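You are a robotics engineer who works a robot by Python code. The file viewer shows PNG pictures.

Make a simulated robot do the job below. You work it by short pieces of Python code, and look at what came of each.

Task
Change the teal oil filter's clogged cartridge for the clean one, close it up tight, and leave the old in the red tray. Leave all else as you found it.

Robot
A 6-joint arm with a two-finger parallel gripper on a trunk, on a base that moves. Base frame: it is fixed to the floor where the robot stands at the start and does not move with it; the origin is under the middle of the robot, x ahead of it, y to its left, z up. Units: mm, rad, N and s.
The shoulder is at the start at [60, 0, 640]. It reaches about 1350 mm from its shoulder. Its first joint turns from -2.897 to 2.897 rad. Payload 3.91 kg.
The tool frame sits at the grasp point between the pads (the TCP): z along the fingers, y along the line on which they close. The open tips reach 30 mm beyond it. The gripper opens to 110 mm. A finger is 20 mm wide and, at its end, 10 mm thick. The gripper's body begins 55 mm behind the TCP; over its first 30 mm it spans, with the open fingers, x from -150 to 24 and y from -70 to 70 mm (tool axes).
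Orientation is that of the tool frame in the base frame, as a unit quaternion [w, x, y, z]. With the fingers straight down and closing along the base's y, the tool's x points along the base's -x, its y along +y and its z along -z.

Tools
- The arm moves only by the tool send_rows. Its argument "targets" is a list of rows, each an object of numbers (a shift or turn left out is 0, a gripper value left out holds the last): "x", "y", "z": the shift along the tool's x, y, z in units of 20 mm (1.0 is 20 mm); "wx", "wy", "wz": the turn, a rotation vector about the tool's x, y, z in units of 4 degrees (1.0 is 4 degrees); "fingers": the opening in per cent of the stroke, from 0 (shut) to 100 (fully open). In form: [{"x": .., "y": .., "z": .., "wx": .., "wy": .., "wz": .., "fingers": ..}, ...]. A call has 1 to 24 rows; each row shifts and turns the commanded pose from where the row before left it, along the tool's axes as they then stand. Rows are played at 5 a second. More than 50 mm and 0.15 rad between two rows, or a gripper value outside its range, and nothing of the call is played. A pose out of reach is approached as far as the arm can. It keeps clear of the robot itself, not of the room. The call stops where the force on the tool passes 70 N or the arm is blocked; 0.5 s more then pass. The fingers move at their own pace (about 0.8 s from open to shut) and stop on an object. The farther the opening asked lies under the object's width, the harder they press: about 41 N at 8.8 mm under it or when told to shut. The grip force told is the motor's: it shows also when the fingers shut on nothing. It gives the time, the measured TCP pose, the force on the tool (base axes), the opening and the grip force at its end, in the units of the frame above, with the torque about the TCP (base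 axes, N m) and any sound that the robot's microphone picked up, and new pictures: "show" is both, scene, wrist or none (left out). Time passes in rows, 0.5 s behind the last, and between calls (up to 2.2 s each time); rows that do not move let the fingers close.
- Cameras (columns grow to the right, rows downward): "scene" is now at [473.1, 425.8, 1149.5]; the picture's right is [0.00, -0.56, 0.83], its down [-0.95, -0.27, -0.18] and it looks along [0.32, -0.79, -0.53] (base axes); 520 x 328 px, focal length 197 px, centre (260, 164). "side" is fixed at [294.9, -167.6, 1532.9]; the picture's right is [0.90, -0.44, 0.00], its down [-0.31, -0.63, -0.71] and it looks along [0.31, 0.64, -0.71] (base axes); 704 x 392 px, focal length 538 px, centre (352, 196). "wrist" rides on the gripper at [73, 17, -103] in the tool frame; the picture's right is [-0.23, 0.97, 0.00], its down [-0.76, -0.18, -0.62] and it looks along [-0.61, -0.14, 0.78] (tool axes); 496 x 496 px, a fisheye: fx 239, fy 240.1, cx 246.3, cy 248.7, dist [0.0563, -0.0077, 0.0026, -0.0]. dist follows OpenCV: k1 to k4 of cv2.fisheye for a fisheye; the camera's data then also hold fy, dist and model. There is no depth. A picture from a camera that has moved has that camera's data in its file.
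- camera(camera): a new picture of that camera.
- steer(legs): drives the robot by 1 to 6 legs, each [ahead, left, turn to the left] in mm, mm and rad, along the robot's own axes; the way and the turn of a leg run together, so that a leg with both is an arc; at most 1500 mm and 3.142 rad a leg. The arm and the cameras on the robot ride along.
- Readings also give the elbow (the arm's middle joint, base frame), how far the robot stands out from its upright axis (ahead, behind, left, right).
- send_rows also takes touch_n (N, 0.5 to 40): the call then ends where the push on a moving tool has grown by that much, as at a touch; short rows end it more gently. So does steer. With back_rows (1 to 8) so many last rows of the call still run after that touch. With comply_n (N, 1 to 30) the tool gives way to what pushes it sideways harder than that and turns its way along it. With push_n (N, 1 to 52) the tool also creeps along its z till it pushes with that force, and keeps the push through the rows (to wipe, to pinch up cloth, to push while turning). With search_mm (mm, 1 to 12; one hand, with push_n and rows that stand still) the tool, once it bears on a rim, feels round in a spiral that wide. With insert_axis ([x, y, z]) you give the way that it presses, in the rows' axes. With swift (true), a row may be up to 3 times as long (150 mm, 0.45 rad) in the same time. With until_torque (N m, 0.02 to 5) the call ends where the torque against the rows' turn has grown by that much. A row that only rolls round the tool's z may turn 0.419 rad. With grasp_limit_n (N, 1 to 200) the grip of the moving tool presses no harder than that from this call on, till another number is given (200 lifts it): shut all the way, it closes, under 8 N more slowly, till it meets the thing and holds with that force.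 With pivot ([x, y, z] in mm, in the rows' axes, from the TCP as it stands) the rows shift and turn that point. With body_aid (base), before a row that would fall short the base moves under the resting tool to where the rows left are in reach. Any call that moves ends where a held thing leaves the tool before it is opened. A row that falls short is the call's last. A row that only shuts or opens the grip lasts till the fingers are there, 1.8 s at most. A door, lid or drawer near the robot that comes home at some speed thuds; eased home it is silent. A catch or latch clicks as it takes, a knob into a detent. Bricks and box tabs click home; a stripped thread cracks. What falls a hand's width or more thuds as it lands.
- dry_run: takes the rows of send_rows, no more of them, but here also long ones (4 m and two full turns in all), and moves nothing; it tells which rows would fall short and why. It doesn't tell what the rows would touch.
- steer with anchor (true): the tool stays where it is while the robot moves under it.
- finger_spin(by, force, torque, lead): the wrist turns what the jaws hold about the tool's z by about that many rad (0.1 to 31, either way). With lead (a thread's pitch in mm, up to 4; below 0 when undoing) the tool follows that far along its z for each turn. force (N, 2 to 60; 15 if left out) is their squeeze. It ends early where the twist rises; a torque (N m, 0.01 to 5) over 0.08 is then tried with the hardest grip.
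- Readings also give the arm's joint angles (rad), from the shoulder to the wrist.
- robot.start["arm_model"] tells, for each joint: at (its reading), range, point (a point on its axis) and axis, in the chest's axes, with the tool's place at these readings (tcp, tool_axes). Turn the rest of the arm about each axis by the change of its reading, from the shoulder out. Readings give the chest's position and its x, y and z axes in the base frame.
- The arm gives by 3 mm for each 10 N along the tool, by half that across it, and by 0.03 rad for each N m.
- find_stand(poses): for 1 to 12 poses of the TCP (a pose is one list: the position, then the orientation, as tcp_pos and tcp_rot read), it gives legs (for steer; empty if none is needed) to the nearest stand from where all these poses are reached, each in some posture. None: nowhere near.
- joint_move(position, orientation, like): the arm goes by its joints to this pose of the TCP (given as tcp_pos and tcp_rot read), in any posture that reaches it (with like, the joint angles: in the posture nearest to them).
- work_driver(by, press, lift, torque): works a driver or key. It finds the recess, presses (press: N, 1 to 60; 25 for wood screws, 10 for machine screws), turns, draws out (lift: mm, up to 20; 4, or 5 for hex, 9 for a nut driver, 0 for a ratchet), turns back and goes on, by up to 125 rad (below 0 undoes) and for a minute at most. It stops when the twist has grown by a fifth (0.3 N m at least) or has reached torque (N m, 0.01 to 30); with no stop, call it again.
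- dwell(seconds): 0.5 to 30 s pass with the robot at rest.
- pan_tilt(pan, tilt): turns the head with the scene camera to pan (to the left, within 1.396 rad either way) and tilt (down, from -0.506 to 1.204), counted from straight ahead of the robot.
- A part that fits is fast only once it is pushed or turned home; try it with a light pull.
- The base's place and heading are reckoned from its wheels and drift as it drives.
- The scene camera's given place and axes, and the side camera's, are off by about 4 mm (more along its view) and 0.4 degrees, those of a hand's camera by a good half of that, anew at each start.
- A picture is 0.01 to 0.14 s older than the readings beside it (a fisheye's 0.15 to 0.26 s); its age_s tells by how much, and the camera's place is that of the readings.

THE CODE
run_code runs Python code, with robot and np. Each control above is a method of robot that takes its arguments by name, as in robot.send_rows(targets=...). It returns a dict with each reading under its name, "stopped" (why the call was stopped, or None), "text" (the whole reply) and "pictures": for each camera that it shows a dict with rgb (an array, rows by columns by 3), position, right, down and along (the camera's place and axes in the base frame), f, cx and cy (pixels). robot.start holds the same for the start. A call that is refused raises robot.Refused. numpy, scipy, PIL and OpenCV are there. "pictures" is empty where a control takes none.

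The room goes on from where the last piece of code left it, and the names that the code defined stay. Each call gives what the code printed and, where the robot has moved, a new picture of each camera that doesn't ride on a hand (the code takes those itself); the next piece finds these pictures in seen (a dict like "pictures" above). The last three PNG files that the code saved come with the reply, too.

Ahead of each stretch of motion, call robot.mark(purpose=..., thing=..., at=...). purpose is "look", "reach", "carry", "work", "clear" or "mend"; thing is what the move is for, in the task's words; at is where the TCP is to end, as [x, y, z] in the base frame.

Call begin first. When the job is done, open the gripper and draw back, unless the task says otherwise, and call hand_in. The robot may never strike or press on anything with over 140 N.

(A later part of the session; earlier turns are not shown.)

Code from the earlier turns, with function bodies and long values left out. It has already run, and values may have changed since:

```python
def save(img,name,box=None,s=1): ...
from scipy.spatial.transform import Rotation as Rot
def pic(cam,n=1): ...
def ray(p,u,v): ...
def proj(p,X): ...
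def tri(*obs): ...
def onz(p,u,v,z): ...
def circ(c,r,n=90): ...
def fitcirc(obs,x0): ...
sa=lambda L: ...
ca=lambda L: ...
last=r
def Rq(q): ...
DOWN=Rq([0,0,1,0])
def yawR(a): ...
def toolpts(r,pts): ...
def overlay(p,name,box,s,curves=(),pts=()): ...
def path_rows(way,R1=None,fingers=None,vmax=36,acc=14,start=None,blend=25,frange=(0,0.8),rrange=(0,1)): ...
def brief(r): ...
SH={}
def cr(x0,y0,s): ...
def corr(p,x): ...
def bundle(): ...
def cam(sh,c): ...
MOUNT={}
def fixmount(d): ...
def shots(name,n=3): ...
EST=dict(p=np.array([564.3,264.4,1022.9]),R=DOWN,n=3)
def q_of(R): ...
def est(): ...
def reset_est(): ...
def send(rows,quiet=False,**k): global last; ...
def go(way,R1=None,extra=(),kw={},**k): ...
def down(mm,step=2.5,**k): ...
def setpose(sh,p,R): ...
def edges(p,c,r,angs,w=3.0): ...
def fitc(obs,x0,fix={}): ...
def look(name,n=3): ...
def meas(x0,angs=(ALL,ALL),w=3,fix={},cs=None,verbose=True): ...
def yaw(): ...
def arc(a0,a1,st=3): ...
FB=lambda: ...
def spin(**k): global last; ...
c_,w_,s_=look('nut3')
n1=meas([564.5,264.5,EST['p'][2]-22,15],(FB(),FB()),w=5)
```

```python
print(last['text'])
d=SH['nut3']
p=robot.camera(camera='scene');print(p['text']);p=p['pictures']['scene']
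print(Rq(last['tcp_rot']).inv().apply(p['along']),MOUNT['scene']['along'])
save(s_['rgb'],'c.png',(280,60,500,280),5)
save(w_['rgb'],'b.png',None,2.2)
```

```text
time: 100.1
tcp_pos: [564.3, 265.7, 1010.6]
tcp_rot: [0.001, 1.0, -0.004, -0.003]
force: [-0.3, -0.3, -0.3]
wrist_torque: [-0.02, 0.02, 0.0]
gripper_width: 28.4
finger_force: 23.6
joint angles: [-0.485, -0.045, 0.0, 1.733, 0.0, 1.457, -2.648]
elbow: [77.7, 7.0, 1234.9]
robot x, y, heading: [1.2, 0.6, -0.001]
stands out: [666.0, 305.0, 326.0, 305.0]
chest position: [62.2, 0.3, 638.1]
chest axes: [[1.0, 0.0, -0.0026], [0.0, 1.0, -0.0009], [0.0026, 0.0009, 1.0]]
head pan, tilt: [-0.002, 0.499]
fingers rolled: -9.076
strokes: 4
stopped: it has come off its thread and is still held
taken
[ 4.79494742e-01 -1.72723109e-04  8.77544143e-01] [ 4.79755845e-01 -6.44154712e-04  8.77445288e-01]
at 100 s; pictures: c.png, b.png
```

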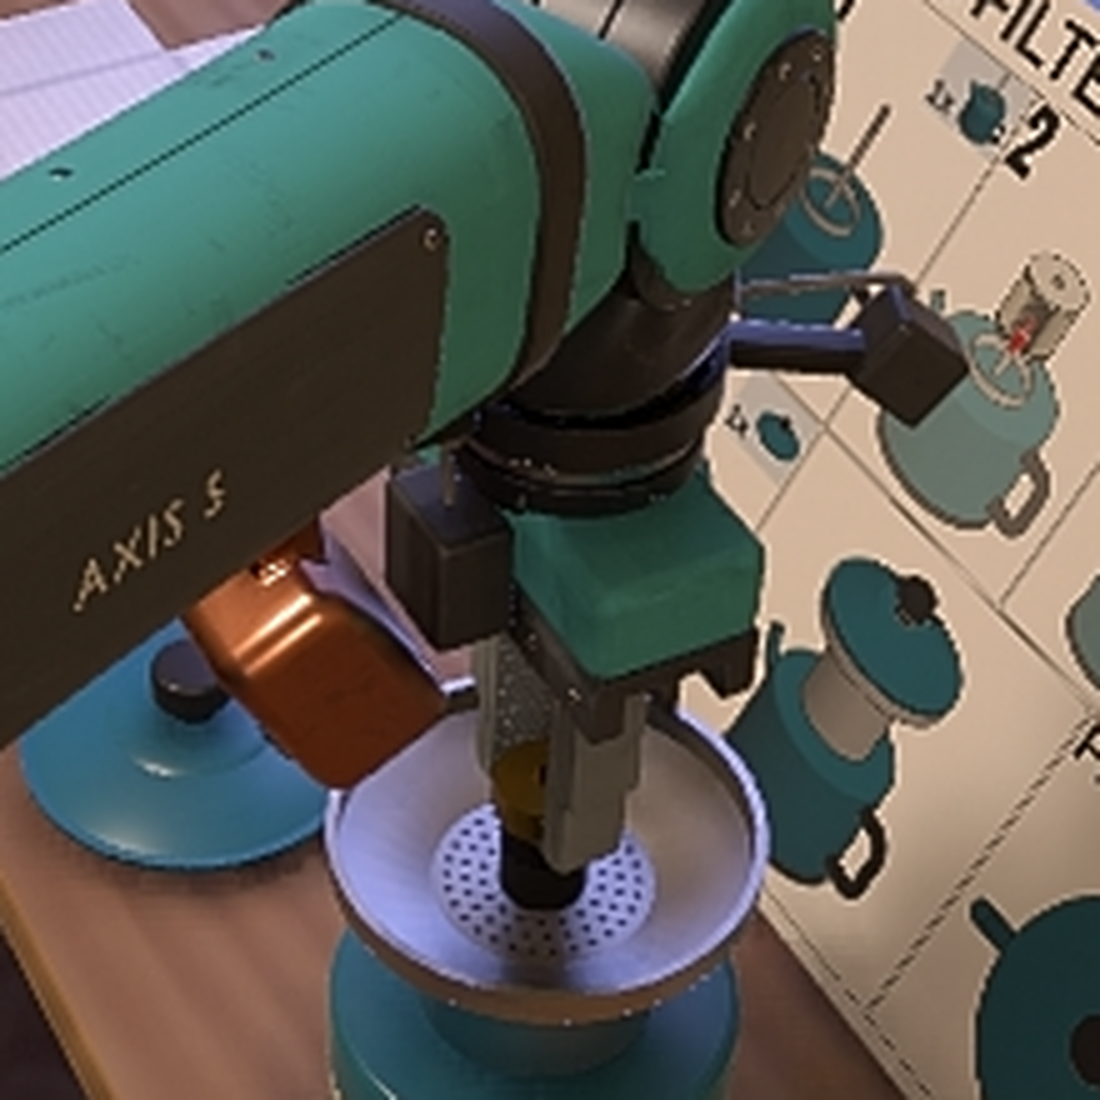

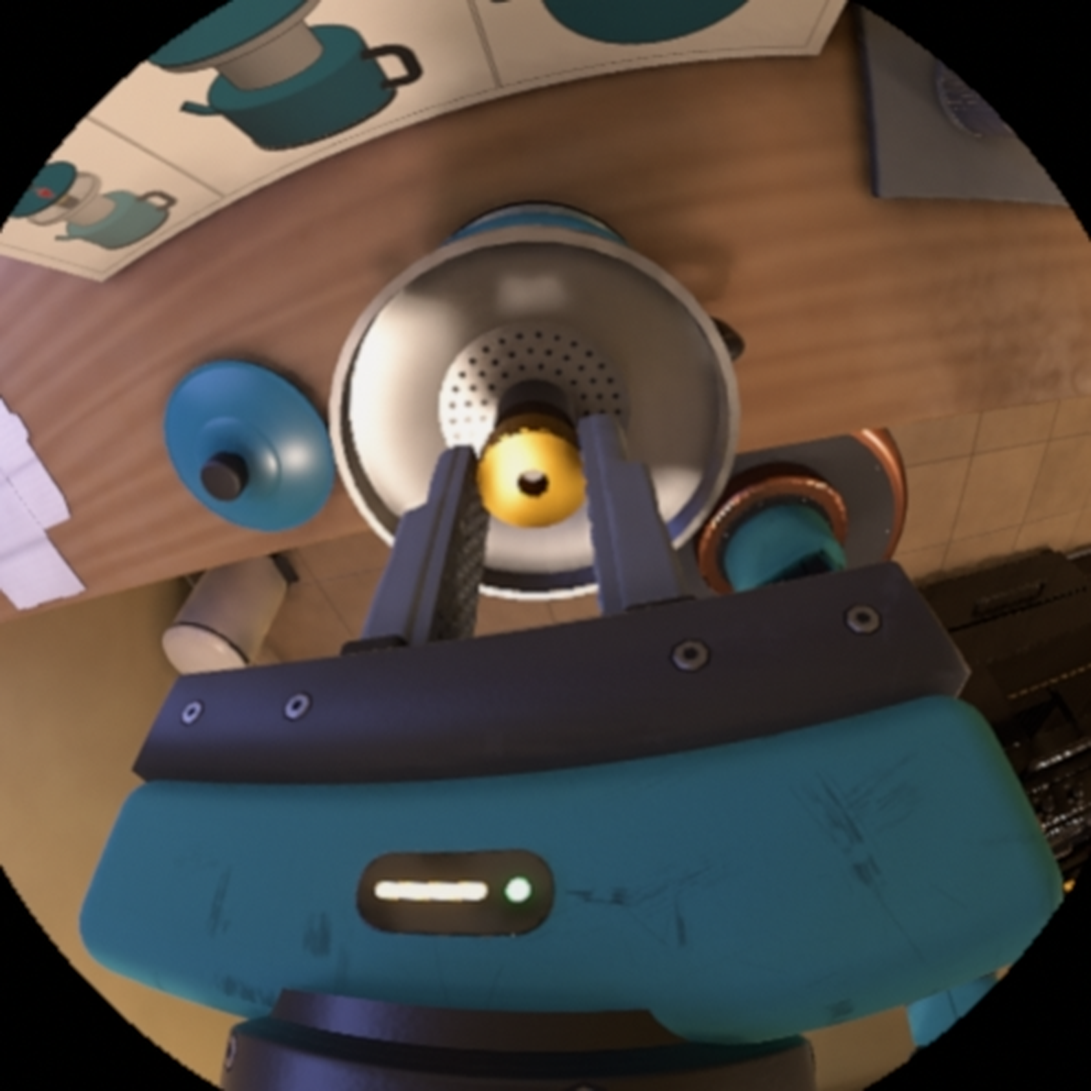

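```python
NUT=np.array([505.,110.])
robot.mark(purpose='carry',thing='brass nut',at=[*NUT,852])
p=EST['p']
rows=path_rows([[p[0],p[1],1042],[*NUT,1030],[*NUT,860]],yawR(np.radians(135)),start=est(),blend=[15,45],rrange=(0.08,0.8))
print(len(rows),robot.dry_run(targets=rows)['text'])
send(rows)
down(14,step=2,touch_n=2.5)
c_,w_,s_=look('nutdown')
n1=meas([*EST['p'][:2],EST['p'][2]-19.1,15],(FB(),FB()),w=4)
save(w_['rgb'],'b.png',(120,60,380,280),4)
```

```text
13 every row is in reach
time: 103.1 | tcp_pos: [505.4, 110.8, 858.9] | tcp_rot: [0.001, 0.925, -0.38, 0.0] | force: [0.2, -0.1, -1.0] | wrist_torque: [0.01, 0.01, -0.01] | gripper_width: 27.9 | finger_force: 39.4 | joint angles: [-0.243, -0.19, 0.0, 2.152, -0.002, 1.178, -2.119] | joints allow a turn about the tool's z of: [5.061, -0.873]
   reading-est [ 0.4  0.8 -1.1] [-0.0018  0.0008  0.0058]
time: 104.8 | tcp_pos: [505.9, 109.7, 852.2] | tcp_rot: [0.001, 0.925, -0.38, 0.0] | force: [0.6, -0.4, 0.7] | wrist_torque: [0.0, 0.02, 0.0] | gripper_width: 27.9 | finger_force: 39.8 | joint angles: [-0.243, -0.187, 0.0, 2.161, -0.002, 1.166, -2.119] | joints allow a turn about the tool's z of: [5.061, -0.873] | stopped in row 6: the force on the tool changed by as much as was asked; the commanded pose now lies on the row's line, as far along as the tool got
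   reading-est [ 0.8 -0.5  6.5] [-0.0014  0.0006  0.0044]
cam-vs-tcp [array([0.3, 0.4, 0.8]), array([ 0. , -0.4,  0.8])]
[504.36 109.22 833.81  15.23] 0.16 128 [array([504.27, 109.13]), array([505.12, 109.91])] rel [ -0.99  -0.85 -18.39]
at 105 s; pictures: scene, side, b.png
```

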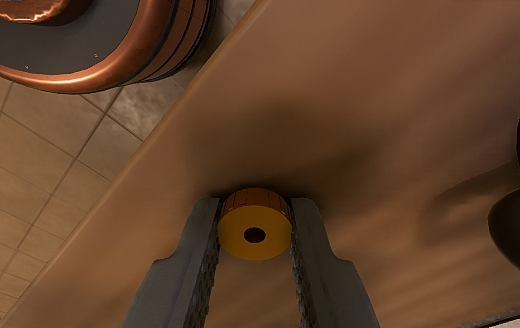

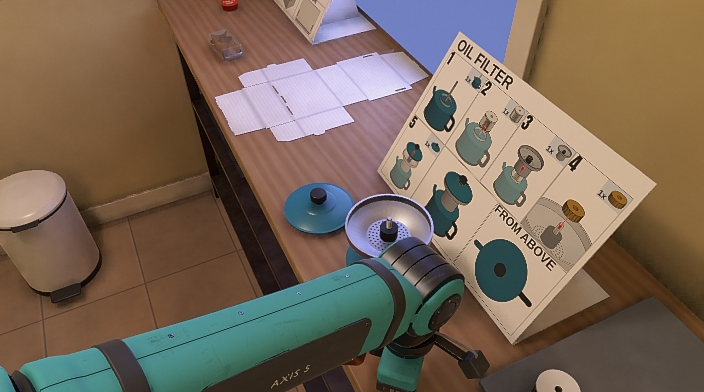

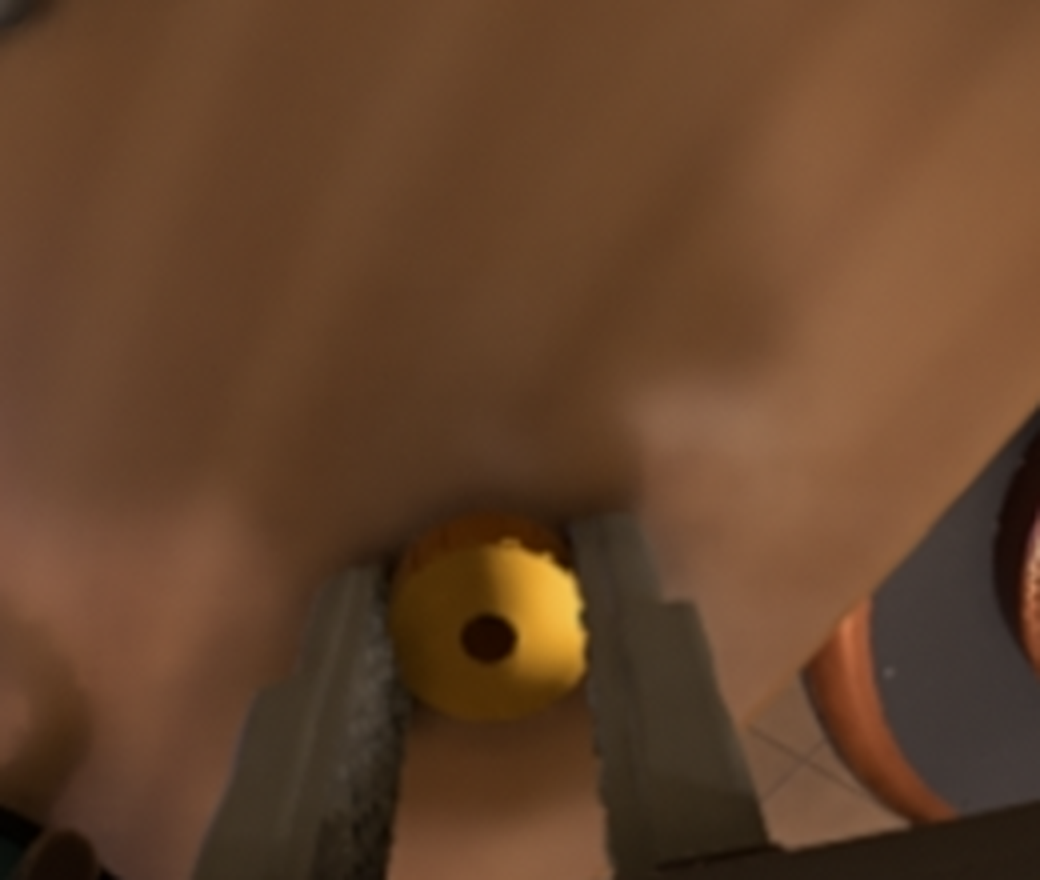

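```python
NUTP=np.array([505.1,109.9,833.5]);F=np.array([564.6,264.5])
robot.mark(purpose='clear',thing='brass nut',at=[*NUT,900])
send([{'fingers':42/1.1}],quiet=True)
robot.mark(purpose='reach',thing='oil filter hopper',at=[*F,984])
def spread(rows,R1,i0,i1):
    """re-spread the turn evenly over rows i0..i1-1, keeping the base-frame path"""
    p=EST['p'].copy();R=EST['R'];Ps=[]
    for r in rows:
        p=p+R.apply([20*r.get(a,0) for a in 'xyz']);R=R*Rot.from_rotvec([np.radians(4)*r.get(a,0) for a in ('wx','wy','wz')]);Ps.append(p)
    dR=(EST['R'].inv()*R1).as_rotvec();pp,Rp=EST['p'],EST['R'];out=[]
    for i,(p,r) in enumerate(zip(Ps,rows)):
        R=EST['R']*Rot.from_rotvec(dR*np.clip((i+1-i0)/(i1-i0),0,1))
        d=Rp.inv().apply(p-pp)/20;w=(Rp.inv()*R).as_rotvec()/np.radians(4);r=dict(r)
        r.update({a:float(b) for a,b in zip(('x','y','z','wx','wy','wz'),np.r_[d,w])});out.append(r);pp,Rp=p,R
    return out,np.array(Ps)
rows=path_rows([[*NUT,1045],[*F,1040],[*F,1005]],start=est(),blend=[45,25],vmax=21)
rows,Ps=spread(rows,DOWN,3,len(rows));print(len(rows),Ps.round(0)[::2],rows[5]['wz'])
dr=robot.dry_run(targets=rows)['text'];print(dr)
if abs(rows[5]['wz'])<2.13 and len(rows)<=22 and 'every row' in dr:
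    send(rows+[{},{}])
    c_,w_,s_=look('overhub')
    fl=meas([564.5,264.4,949.3,32.0],(arc(-80,81),arc(100,261)))
    save(c_['rgb'],'a.png',(130,100,390,310),5);save(w_['rgb'],'b.png',(120,60,380,280),5)
```

```text
19 [[ 505.  110.  859.]
 [ 505.  110.  900.]
 [ 505.  110.  942.]
 [ 505.  110.  984.]
 [ 507.  115. 1024.]
 [ 519.  147. 1044.]
 [ 534.  185. 1043.]
 [ 549.  224. 1041.]
 [ 563.  260. 1032.]
 [ 565.  264. 1005.]] 2.1109728208227865
every row is in reach
time: 109.8 | tcp_pos: [565.3, 264.9, 1004.1] | tcp_rot: [0.001, 0.0, 1.0, 0.0] | force: [-0.2, -0.3, 0.4] | mean force: [0.14, 0.23, 0.26] | wrist_torque: [0.02, 0.03, -0.02] | gripper_width: 42.4 | finger_force: 0.0 | joint angles: [-0.483, -0.047, 0.0, 1.742, -0.002, 1.443, 0.483] | joints allow a turn about the tool's z of: [2.443, -3.491]
   reading-est [ 0.7  0.4 -0.9] [-0.    -0.002  0.   ]
cam-vs-tcp [array([ 0. , -0.7,  2.6]), array([ 0.8, -0.9,  2.2])]
[564.11 264.34 947.95  32.14] 0.12 104 [array([564.09, 264.56]), array([564.09, 264.18])] rel [ -0.7   -0.28 -56.78]
at 110 s; pictures: scene, side, a.png, b.png
```

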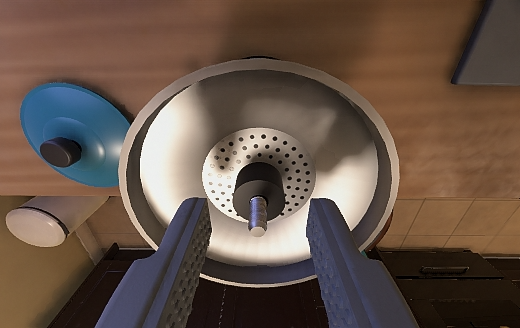

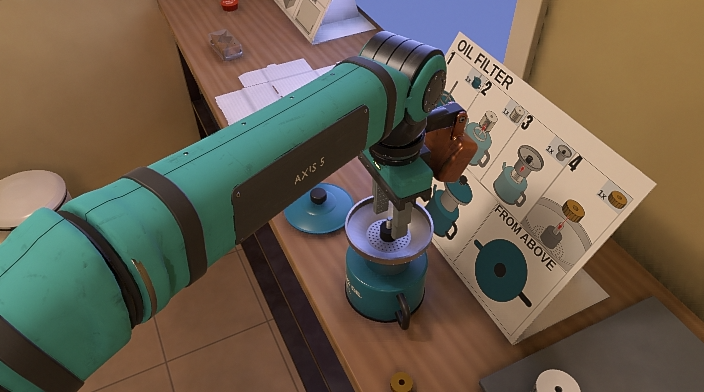

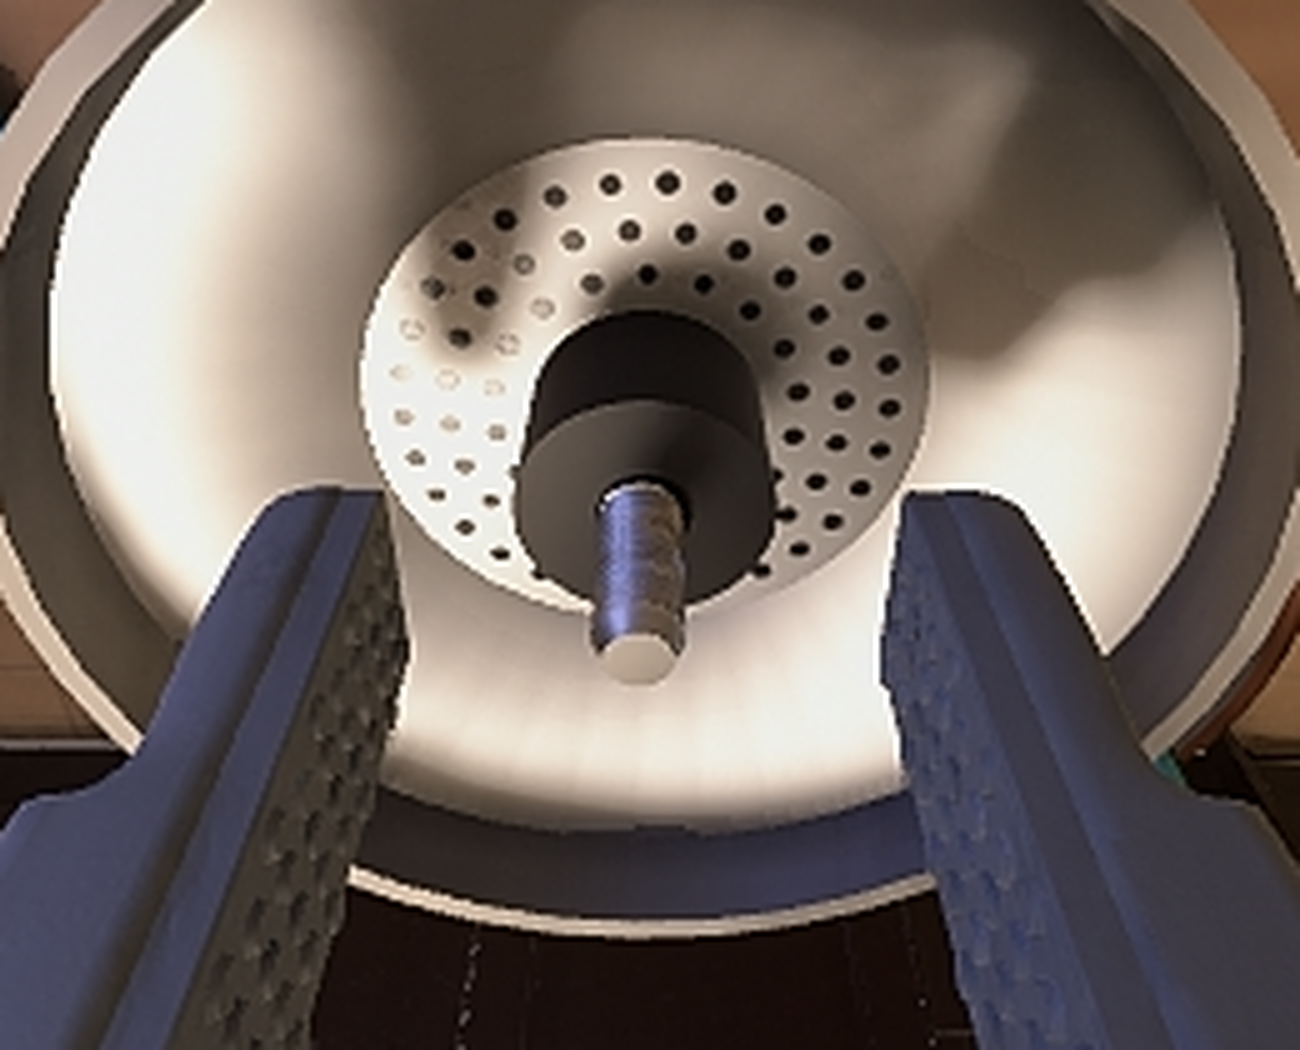

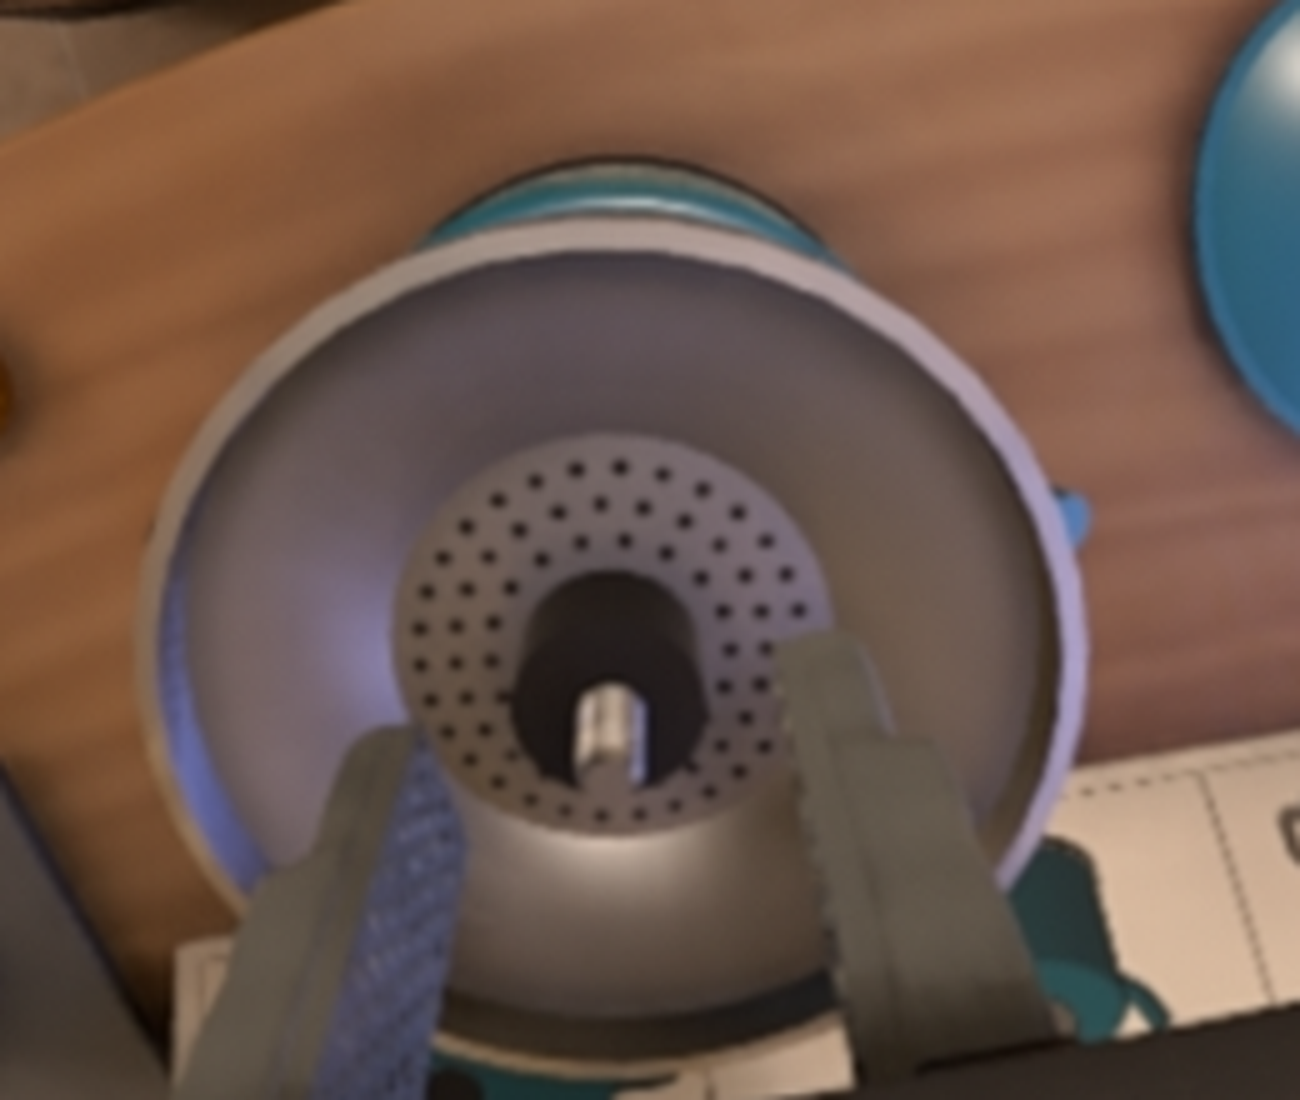

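```python
go([[fl[0],fl[1],fl[2]+33.5]],DOWN,vmax=14,acc=10,fingers=36,frange=(0,1),extra=[{'fingers':0},{},{}])
c_,w_,s_=look('hubgrip',2)
HOPZ=EST['p'][2]
fl=meas(fl,(arc(-80,81),arc(100,261)))
HOP=np.array([530.,15.])
robot.mark(purpose='carry',thing='oil filter hopper',at=[*HOP,900])
send([{'z':-0.2}]*2+[{},{}],touch_n=10)
c_,w_,s_=look('hublift',2)
fl2=meas(fl+[0,0,7,0],(arc(-80,81),arc(100,261)),w=5)
save(c_['rgb'],'a.png',(130,100,390,310),4)
```

```text
time: 111.6 | tcp_pos: [564.0, 264.9, 983.4] | tcp_rot: [0.0, 0.0, 1.0, -0.001] | force: [0.1, 0.4, 0.8] | mean force: [-0.62, 0.02, 0.12] | wrist_torque: [-0.03, 0.0, 0.02] | gripper_width: 24.7 | finger_force: 41.3 | joint angles: [-0.483, -0.045, 0.0, 1.78, -0.002, 1.405, 0.483] | joints allow a turn about the tool's z of: [2.443, -3.491]
   reading-est [-0.1  0.6  1.9] [-0.002 -0.     0.   ]
cam-vs-tcp [array([ 1. , -1. ,  0.7]), array([ 0.6, -1.2,  0.7])]
[564.19 264.47 947.25  32.07] 0.05 101 [array([564.19, 264.46]), array([564.19, 264.48])] rel [  0.11  -0.04 -34.79]
time: 112.6 | tcp_pos: [564.4, 264.8, 990.5] | tcp_rot: [0.0, 0.0, 1.0, -0.001] | force: [0.1, 0.9, -2.1] | mean force: [-0.09, 0.85, -1.26] | wrist_torque: [-0.01, -0.01, 0.0] | gripper_width: 24.7 | finger_force: 41.1 | joint angles: [-0.483, -0.045, 0.0, 1.768, -0.002, 1.419, 0.483] | joints allow a turn about the tool's z of: [2.443, -3.491]
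   reading-est [0.3 0.3 0.5] [-0.0015 -0.      0.    ]
cam-vs-tcp [array([ 0.6, -1.1,  0.8]), array([ 0.6, -1.7,  1.3])]
[564.29 264.55 955.43  32.07] 0.05 101 [array([564.3 , 264.53]), array([564.29, 264.57])] rel [  0.12  -0.05 -34.74]
at 113 s; pictures: scene, side, a.png
```

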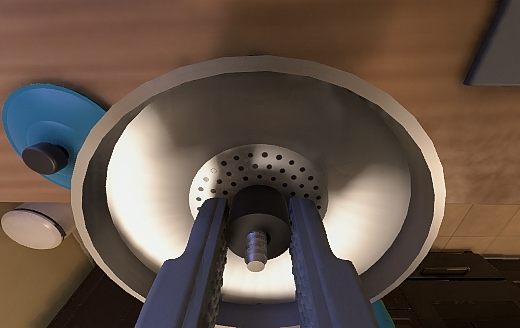

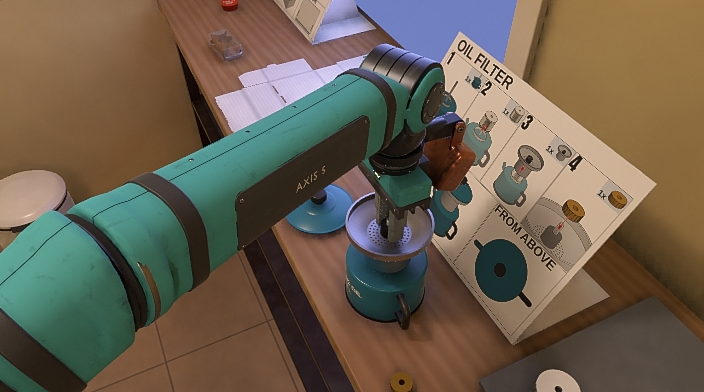

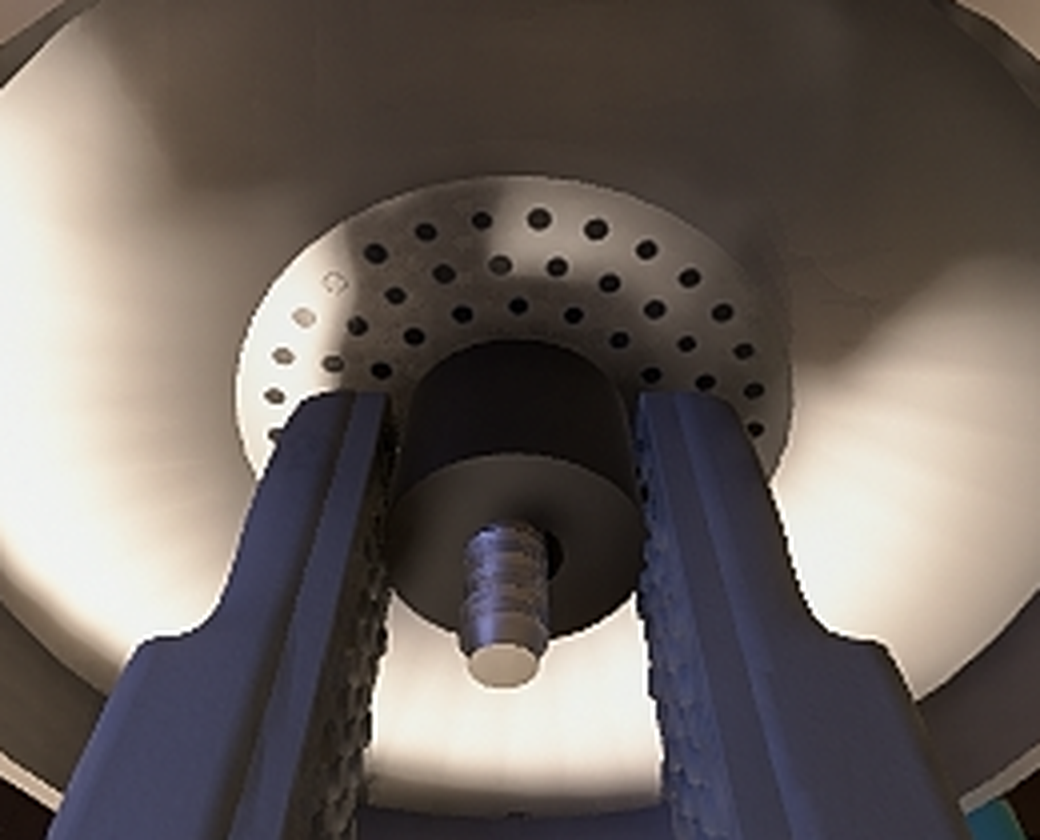

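```python
p=EST['p']
go([[p[0],p[1]+0.7,p[2]+6],[p[0],p[1]+0.7,1092]],DOWN,vmax=16,acc=8,blend=3)
c_,w_,s_=look('hopup',3)
save(s_['rgb'],'c.png',(320,110,470,340),5)
```

```text
time: 114.9 | tcp_pos: [565.4, 263.8, 1092.3] | tcp_rot: [0.0, 0.0, 1.0, -0.001] | force: [0.4, -0.1, -1.6] | wrist_torque: [-0.03, 0.01, -0.01] | gripper_width: 24.7 | finger_force: 41.1 | joint angles: [-0.483, -0.04, 0.0, 1.574, -0.002, 1.606, 0.483] | joints allow a turn about the tool's z of: [2.443, -3.491]
   reading-est [ 1.2 -1.5  0.3] [-0.002  0.    -0.   ]
cam-vs-tcp [array([0.5, 0.1, 1.6]), array([-0.1,  0.7, -0. ])]
at 115 s; pictures: scene, side, c.png
```

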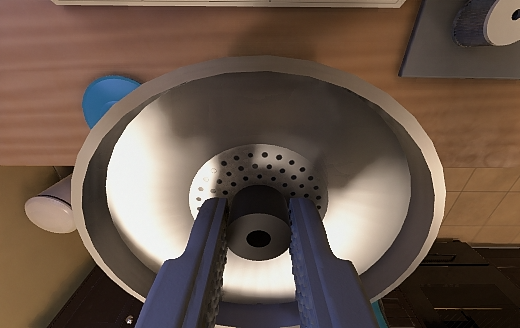

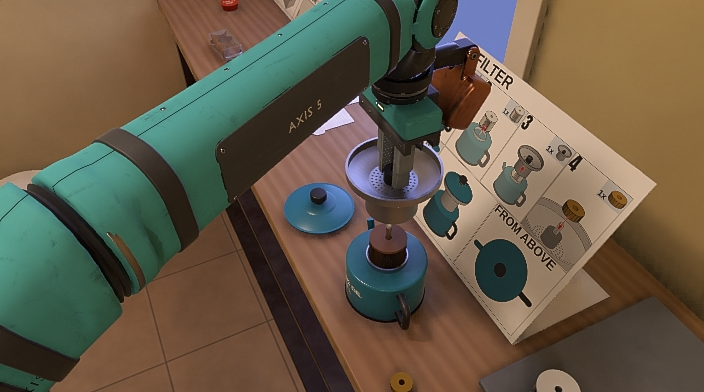

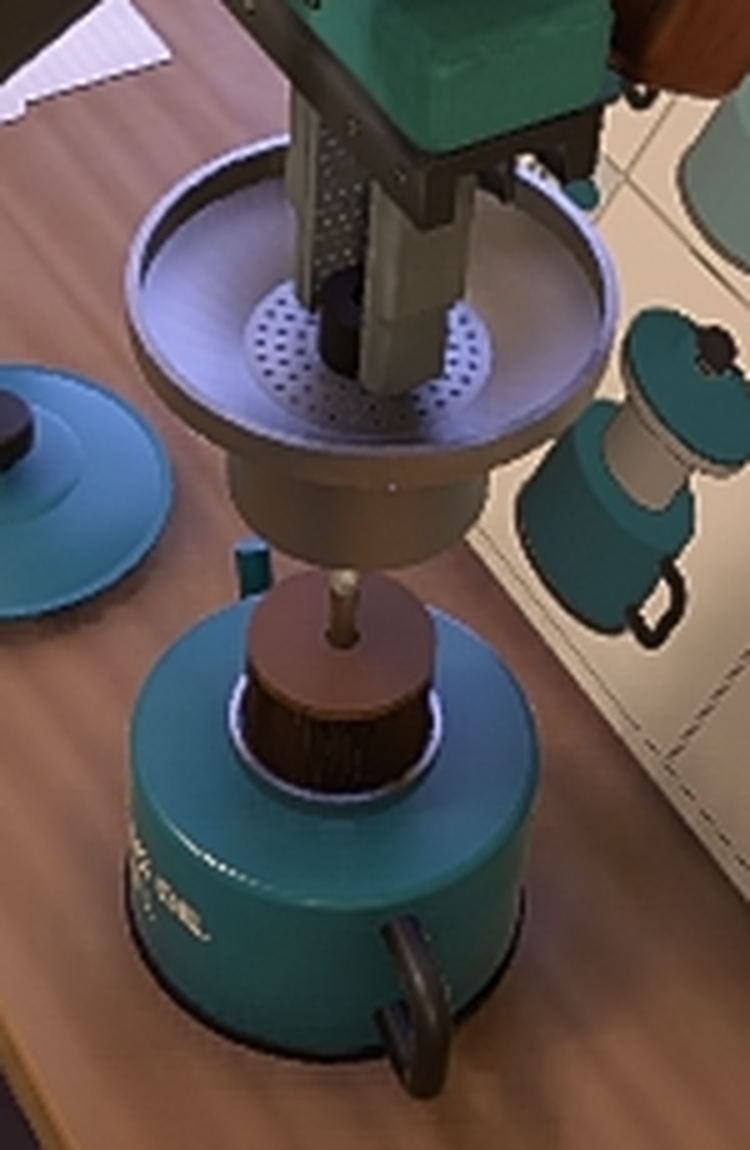

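```python
q=cr(320,110,5)
hb=fitc([(s_,[q(229,480),q(250,530),q(300,562),q(358,570),q(420,560),q(470,527),q(488,485)])],[564.6,264.8,1010,35],{0:564.6,1:264.8});print('hopper bottom',hb)
print('cart top',fitc([(s_,[q(246,640),q(436,645),q(340,712),q(280,582),q(405,585)])],[564.6,264.8,945,27],{0:564.6,1:264.8}))
print('collar',fitc([(s_,[q(227,715),q(444,720),q(335,803),q(260,777),q(412,780)])],[564.6,264.8,912,31],{0:564.6,1:264.8}))
off=EST['p'][2]-hb[0][2];print(off)
if hb[0][2]>1000:
    go([[*HOP,1092],[*HOP,821.5+off+9]],DOWN,blend=70,vmax=32,acc=12)
    down(18,step=2,touch_n=3)
```

```text
hopper bottom (array([ 564.6 ,  264.8 , 1009.43,   33.47]), 0.11, 7)
cart top (array([564.6 , 264.8 , 944.42,  27.51]), 0.06, 5)
collar (array([564.6 , 264.8 , 908.63,  32.17]), 0.24, 5)
82.65999999999997
time: 118.5 | tcp_pos: [531.0, 13.9, 912.0] | tcp_rot: [0.0, 0.0, 1.0, 0.0] | force: [-1.6, -0.3, -1.5] | wrist_torque: [-0.01, 0.02, -0.01] | gripper_width: 24.7 | finger_force: 40.3 | joint angles: [-0.03, -0.195, 0.0, 2.054, 0.0, 1.281, 0.03] | joints allow a turn about the tool's z of: [2.967, -2.967]
   reading-est [ 1.  -1.1 -1.2] [-0.  0. -0.]
time: 120.5 | tcp_pos: [532.5, 14.1, 901.6] | tcp_rot: [-0.001, 0.0, 1.0, 0.001] | force: [0.8, 0.4, -1.8] | wrist_torque: [-0.01, 0.03, 0.0] | gripper_width: 24.7 | finger_force: 40.6 | joint angles: [-0.031, -0.188, 0.0, 2.068, 0.0, 1.26, 0.031] | joints allow a turn about the tool's z of: [2.967, -2.967] | stopped in row 8: the force on the tool changed by as much as was asked; the commanded pose now lies on the row's line, as far along as the tool got
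   reading-est [ 2.2 -0.6  6.8] [0.002 0.002 0.   ]
at 121 s; pictures: scene, side
```

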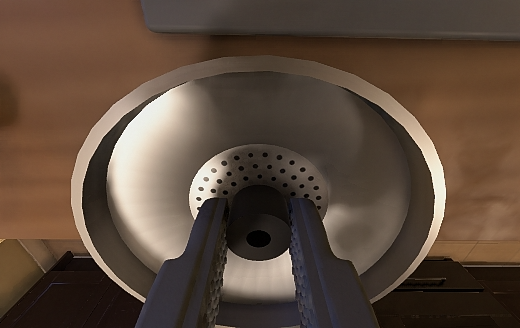

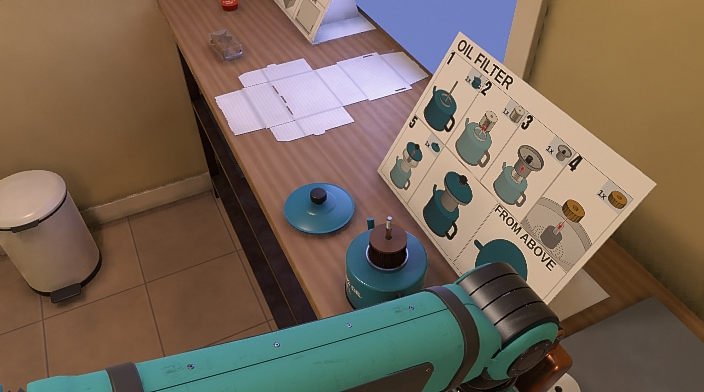

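```python
HOPP=EST['p'].copy()
robot.mark(purpose='clear',thing='oil filter hopper',at=[*HOP,960])
send([{'z':0.03},{'fingers':36/1.1}],quiet=True)
robot.mark(purpose='reach',thing='clogged cartridge',at=[*F,950])
go([[*HOPP[:2],1045],[*F,1042],[*F,990]],DOWN,blend=[70,22],fingers=76,frange=(0.15,1),extra=[{},{}],vmax=32)
c_,w_,s_=look('overold')
ct=meas([564.6,264.8,944.4,27.5],w=4)
save(c_['rgb'],'a.png',(130,80,390,310),5);save(w_['rgb'],'b.png',(120,60,380,280),5)
```

```text
time: 124.9 | tcp_pos: [562.8, 265.3, 989.9] | tcp_rot: [-0.001, 0.0, 1.0, 0.0] | force: [0.9, -0.3, 0.9] | mean force: [0.58, 0.02, -0.22] | wrist_torque: [0.03, 0.0, 0.02] | gripper_width: 75.9 | finger_force: 0.1 | joint angles: [-0.485, -0.047, 0.0, 1.77, -0.002, 1.417, 0.485] | joints allow a turn about the tool's z of: [2.443, -3.491]
   reading-est [-1.8  0.8 -0.1] [ 0.     0.002 -0.   ]
cam-vs-tcp [array([ 0.9, -0.9,  0.8]), array([ 0.6, -1.8,  0.3])]
[563.95 264.69 943.36  27.94] 0.19 159 [array([563.99, 264.65]), array([563.92, 264.88])] rel [ -0.11  -0.05 -46.61]
at 125 s; pictures: scene, side, a.png, b.png
```

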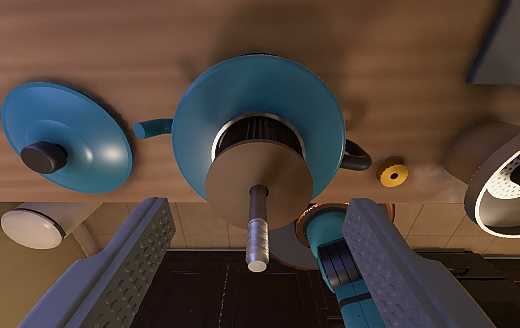

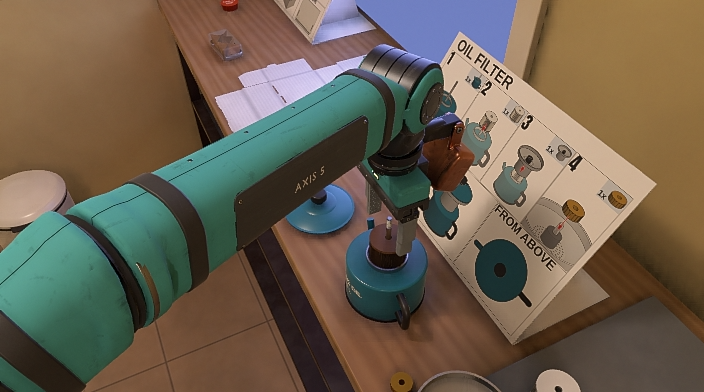

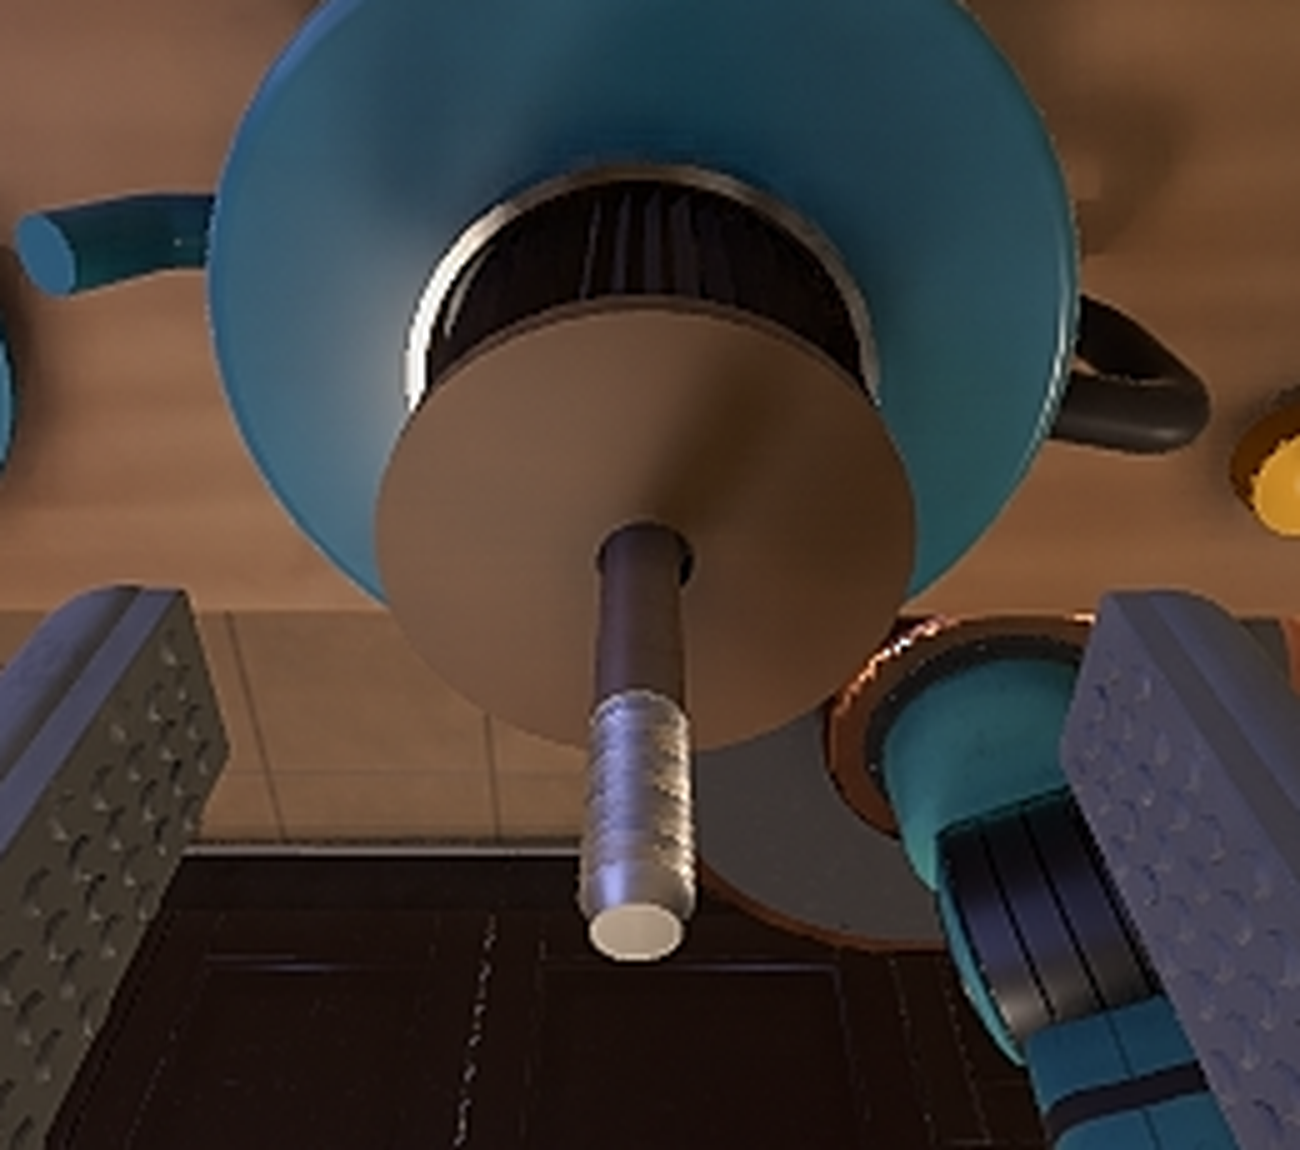

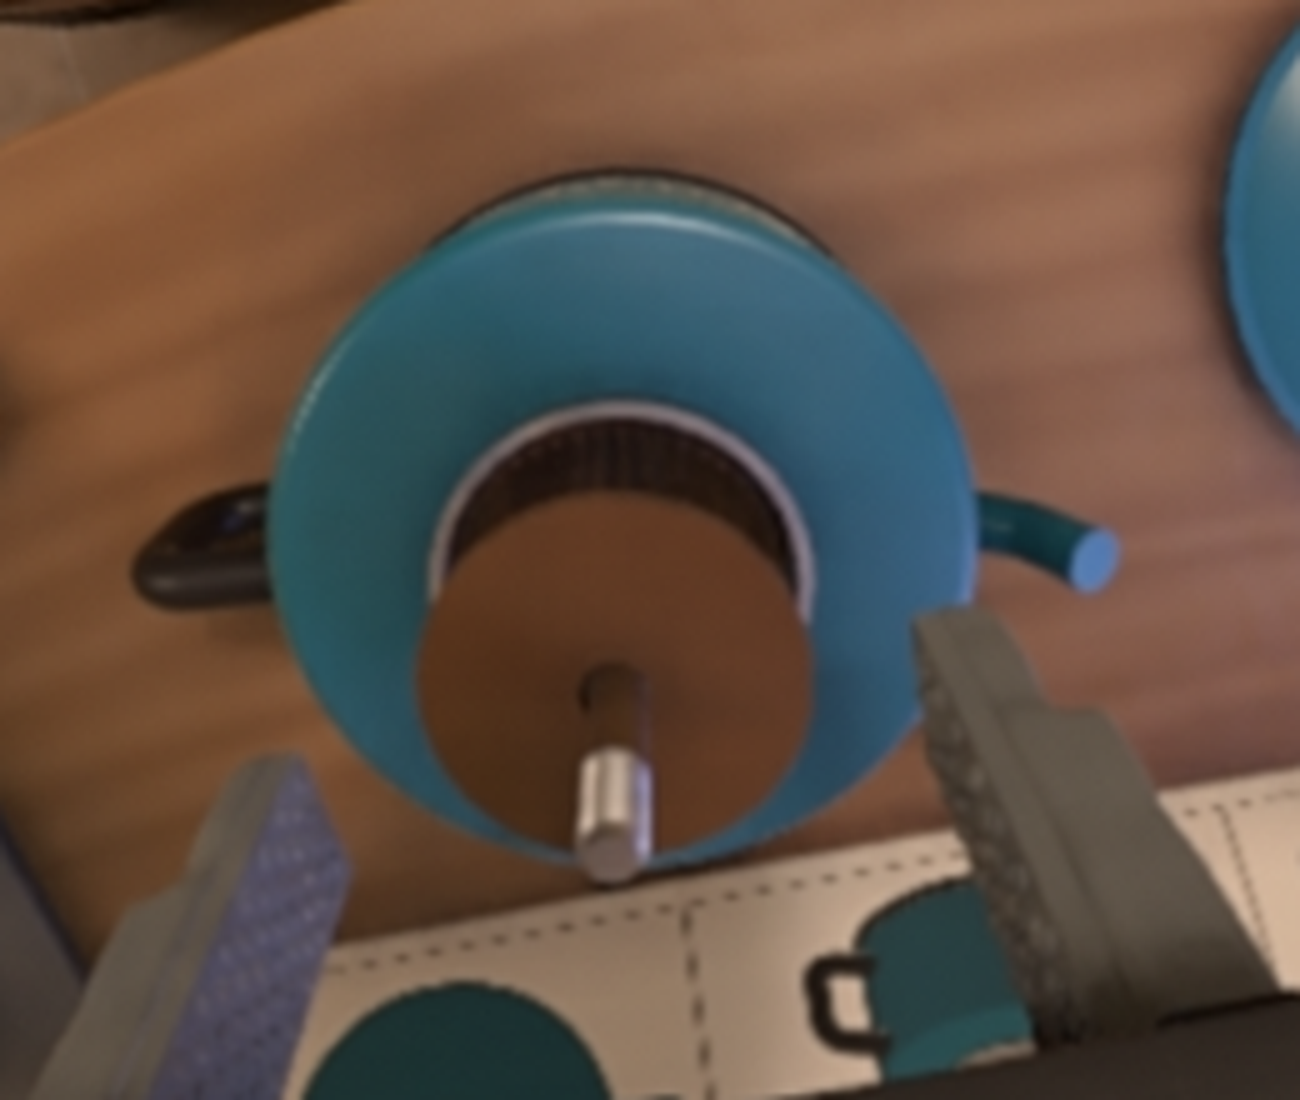

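```python
a=cr(130,80,5);b=cr(120,60,5)
rod=tri((c_,*a(636,931)),(w_,*b(609,858)));print('rod',rod)
col=meas([564.2,265,908,32.2],(arc(-70,71),arc(110,251)),w=1.6)
go([[ct[0],ct[1]+0.4,ct[2]+5]],DOWN,vmax=16,acc=10,extra=[{'fingers':0},{}],kw=dict(grasp_limit_n=25))
OLDZ=EST['p'][2];p=EST['p'].copy()
robot.mark(purpose='carry',thing='clogged cartridge',at=[673,-278,882])
send([{'z':-0.2}]*2,touch_n=10)
c_,w_,s_=look('oldlift',2)
ct2=meas([*EST['p'][:2],EST['p'][2]-5,27.9],(FB(),FB()),w=5)
if abs(ct2[2]-EST['p'][2]+5)<2 and not last['stopped']:
    go([[p[0],p[1],1062]],DOWN,vmax=16,acc=8)
    c_,w_,s_=look('oldup',3)
    save(s_['rgb'],'c.png',(320,110,470,340),5)
```

```text
rod (array([563.9, 264.8, 984.3]), [0.2, 0.2])
[564.64 265.24 906.95  31.71] 0.06 94 [array([564.64, 265.25]), array([564.65, 265.22])] rel [  0.58   0.5  -83.02]
time: 127.8 | tcp_pos: [564.0, 265.4, 949.4] | tcp_rot: [0.0, 0.0, 1.0, 0.001] | force: [-1.3, -0.2, 1.5] | mean force: [-0.11, 0.14, 0.74] | wrist_torque: [-0.02, -0.02, -0.01] | gripper_width: 53.8 | finger_force: 24.4 | joint angles: [-0.485, -0.038, 0.0, 1.836, -0.002, 1.342, 0.485] | joints allow a turn about the tool's z of: [2.443, -3.491]
   reading-est [0.  0.3 1. ] [0.002 0.    0.   ]
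time: 128.7 | tcp_pos: [564.9, 264.8, 957.7] | tcp_rot: [-0.001, 0.0, 1.0, 0.0] | force: [0.5, 0.8, -1.3] | wrist_torque: [-0.02, -0.02, 0.01] | gripper_width: 53.8 | finger_force: 24.4 | joint angles: [-0.487, -0.038, 0.0, 1.82, -0.002, 1.358, 0.485] | joints allow a turn about the tool's z of: [2.443, -3.491]
   reading-est [ 0.9 -0.4  1. ] [-0.0005  0.002   0.    ]
cam-vs-tcp [array([-0. ,  0.6,  0.7]), array([-0.9,  0.3, -0.6])]
[563.35 265.06 952.31  28.18] 0.15 127 [array([563.34, 264.98]), array([563.37, 265.13])] rel [-0.9  -0.01 -4.67]
time: 130.9 | tcp_pos: [565.6, 264.2, 1062.0] | tcp_rot: [0.0, 0.0, 1.0, 0.0] | force: [-0.4, 0.1, -1.0] | wrist_torque: [0.01, 0.0, 0.0] | gripper_width: 53.8 | finger_force: 24.1 | joint angles: [-0.485, -0.047, 0.0, 1.637, -0.002, 1.55, 0.485] | joints allow a turn about the tool's z of: [2.443, -3.491]
   reading-est [ 1.6 -1.   0. ] [ 0. -0. -0.]
cam-vs-tcp [array([-1.1,  0.1,  1.1]), array([-0.9,  0.3,  0.7])]
at 131 s; pictures: scene, side, c.png
```

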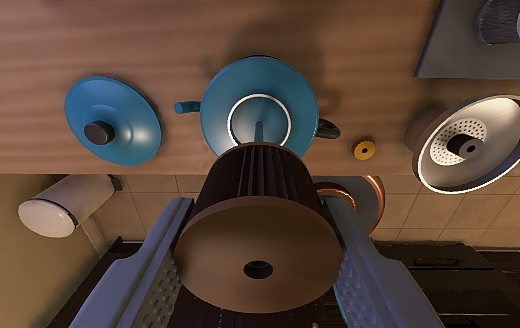

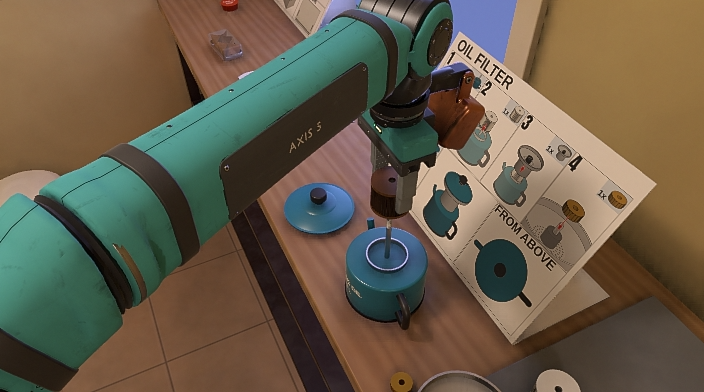

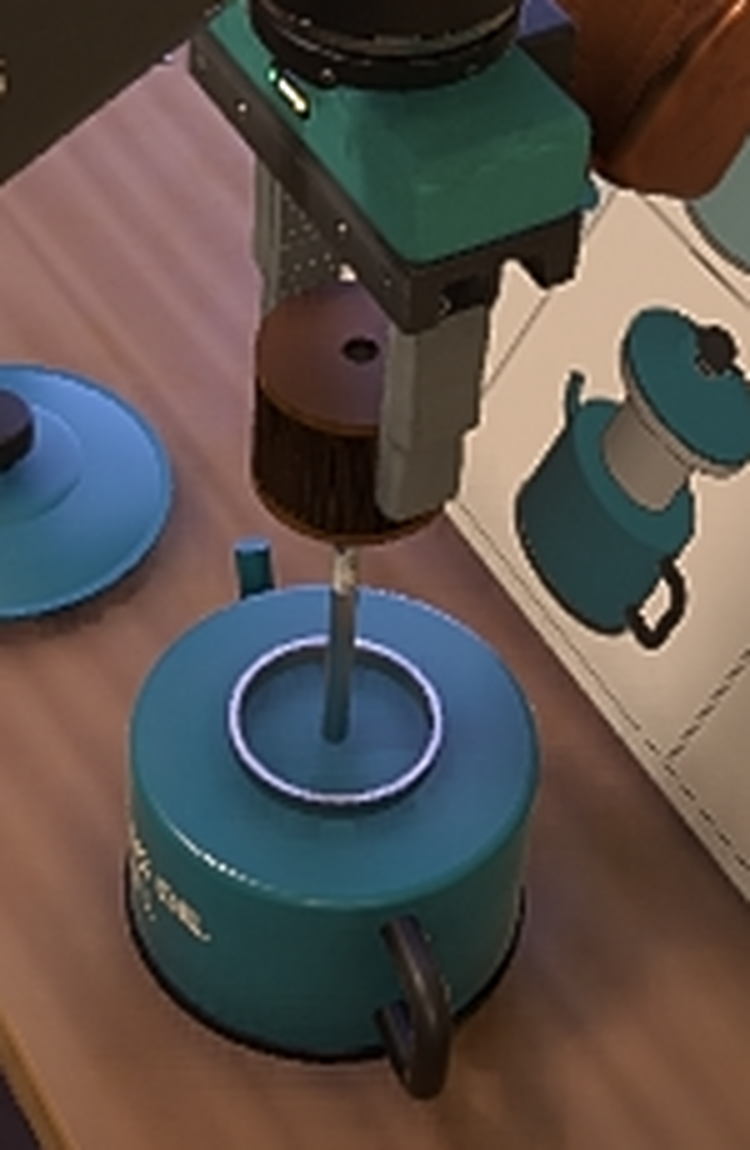

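```python
go([[600,60,1055],[668,-272,985],[668,-272,935]],DOWN,blend=[60,40],extra=[{},{}])
c_,w_,s_=look('overtray',3)
save(c_['rgb'],'a.png',None,2.6);save(w_['rgb'],'b.png',(100,40,400,300),4)
```

```text
time: 135.8 | tcp_pos: [668.1, -269.9, 933.3] | tcp_rot: [0.0, 0.0, 1.0, 0.001] | force: [0.5, 0.0, -0.6] | mean force: [-0.39, -0.07, -0.92] | wrist_torque: [-0.03, -0.02, 0.02] | gripper_width: 53.8 | finger_force: 24.3 | joint angles: [0.421, 0.124, 0.0, 1.677, 0.0, 1.337, -0.421] | joints allow a turn about the tool's z of: [3.316, -2.443]
   reading-est [ 0.1  2.1 -1.7] [0.002 0.    0.   ]
cam-vs-tcp [array([ 0.7, -2.1,  1.8]), array([ 0.8, -2.5,  0.7])]
at 136 s; pictures: scene, side, a.png, b.png
```

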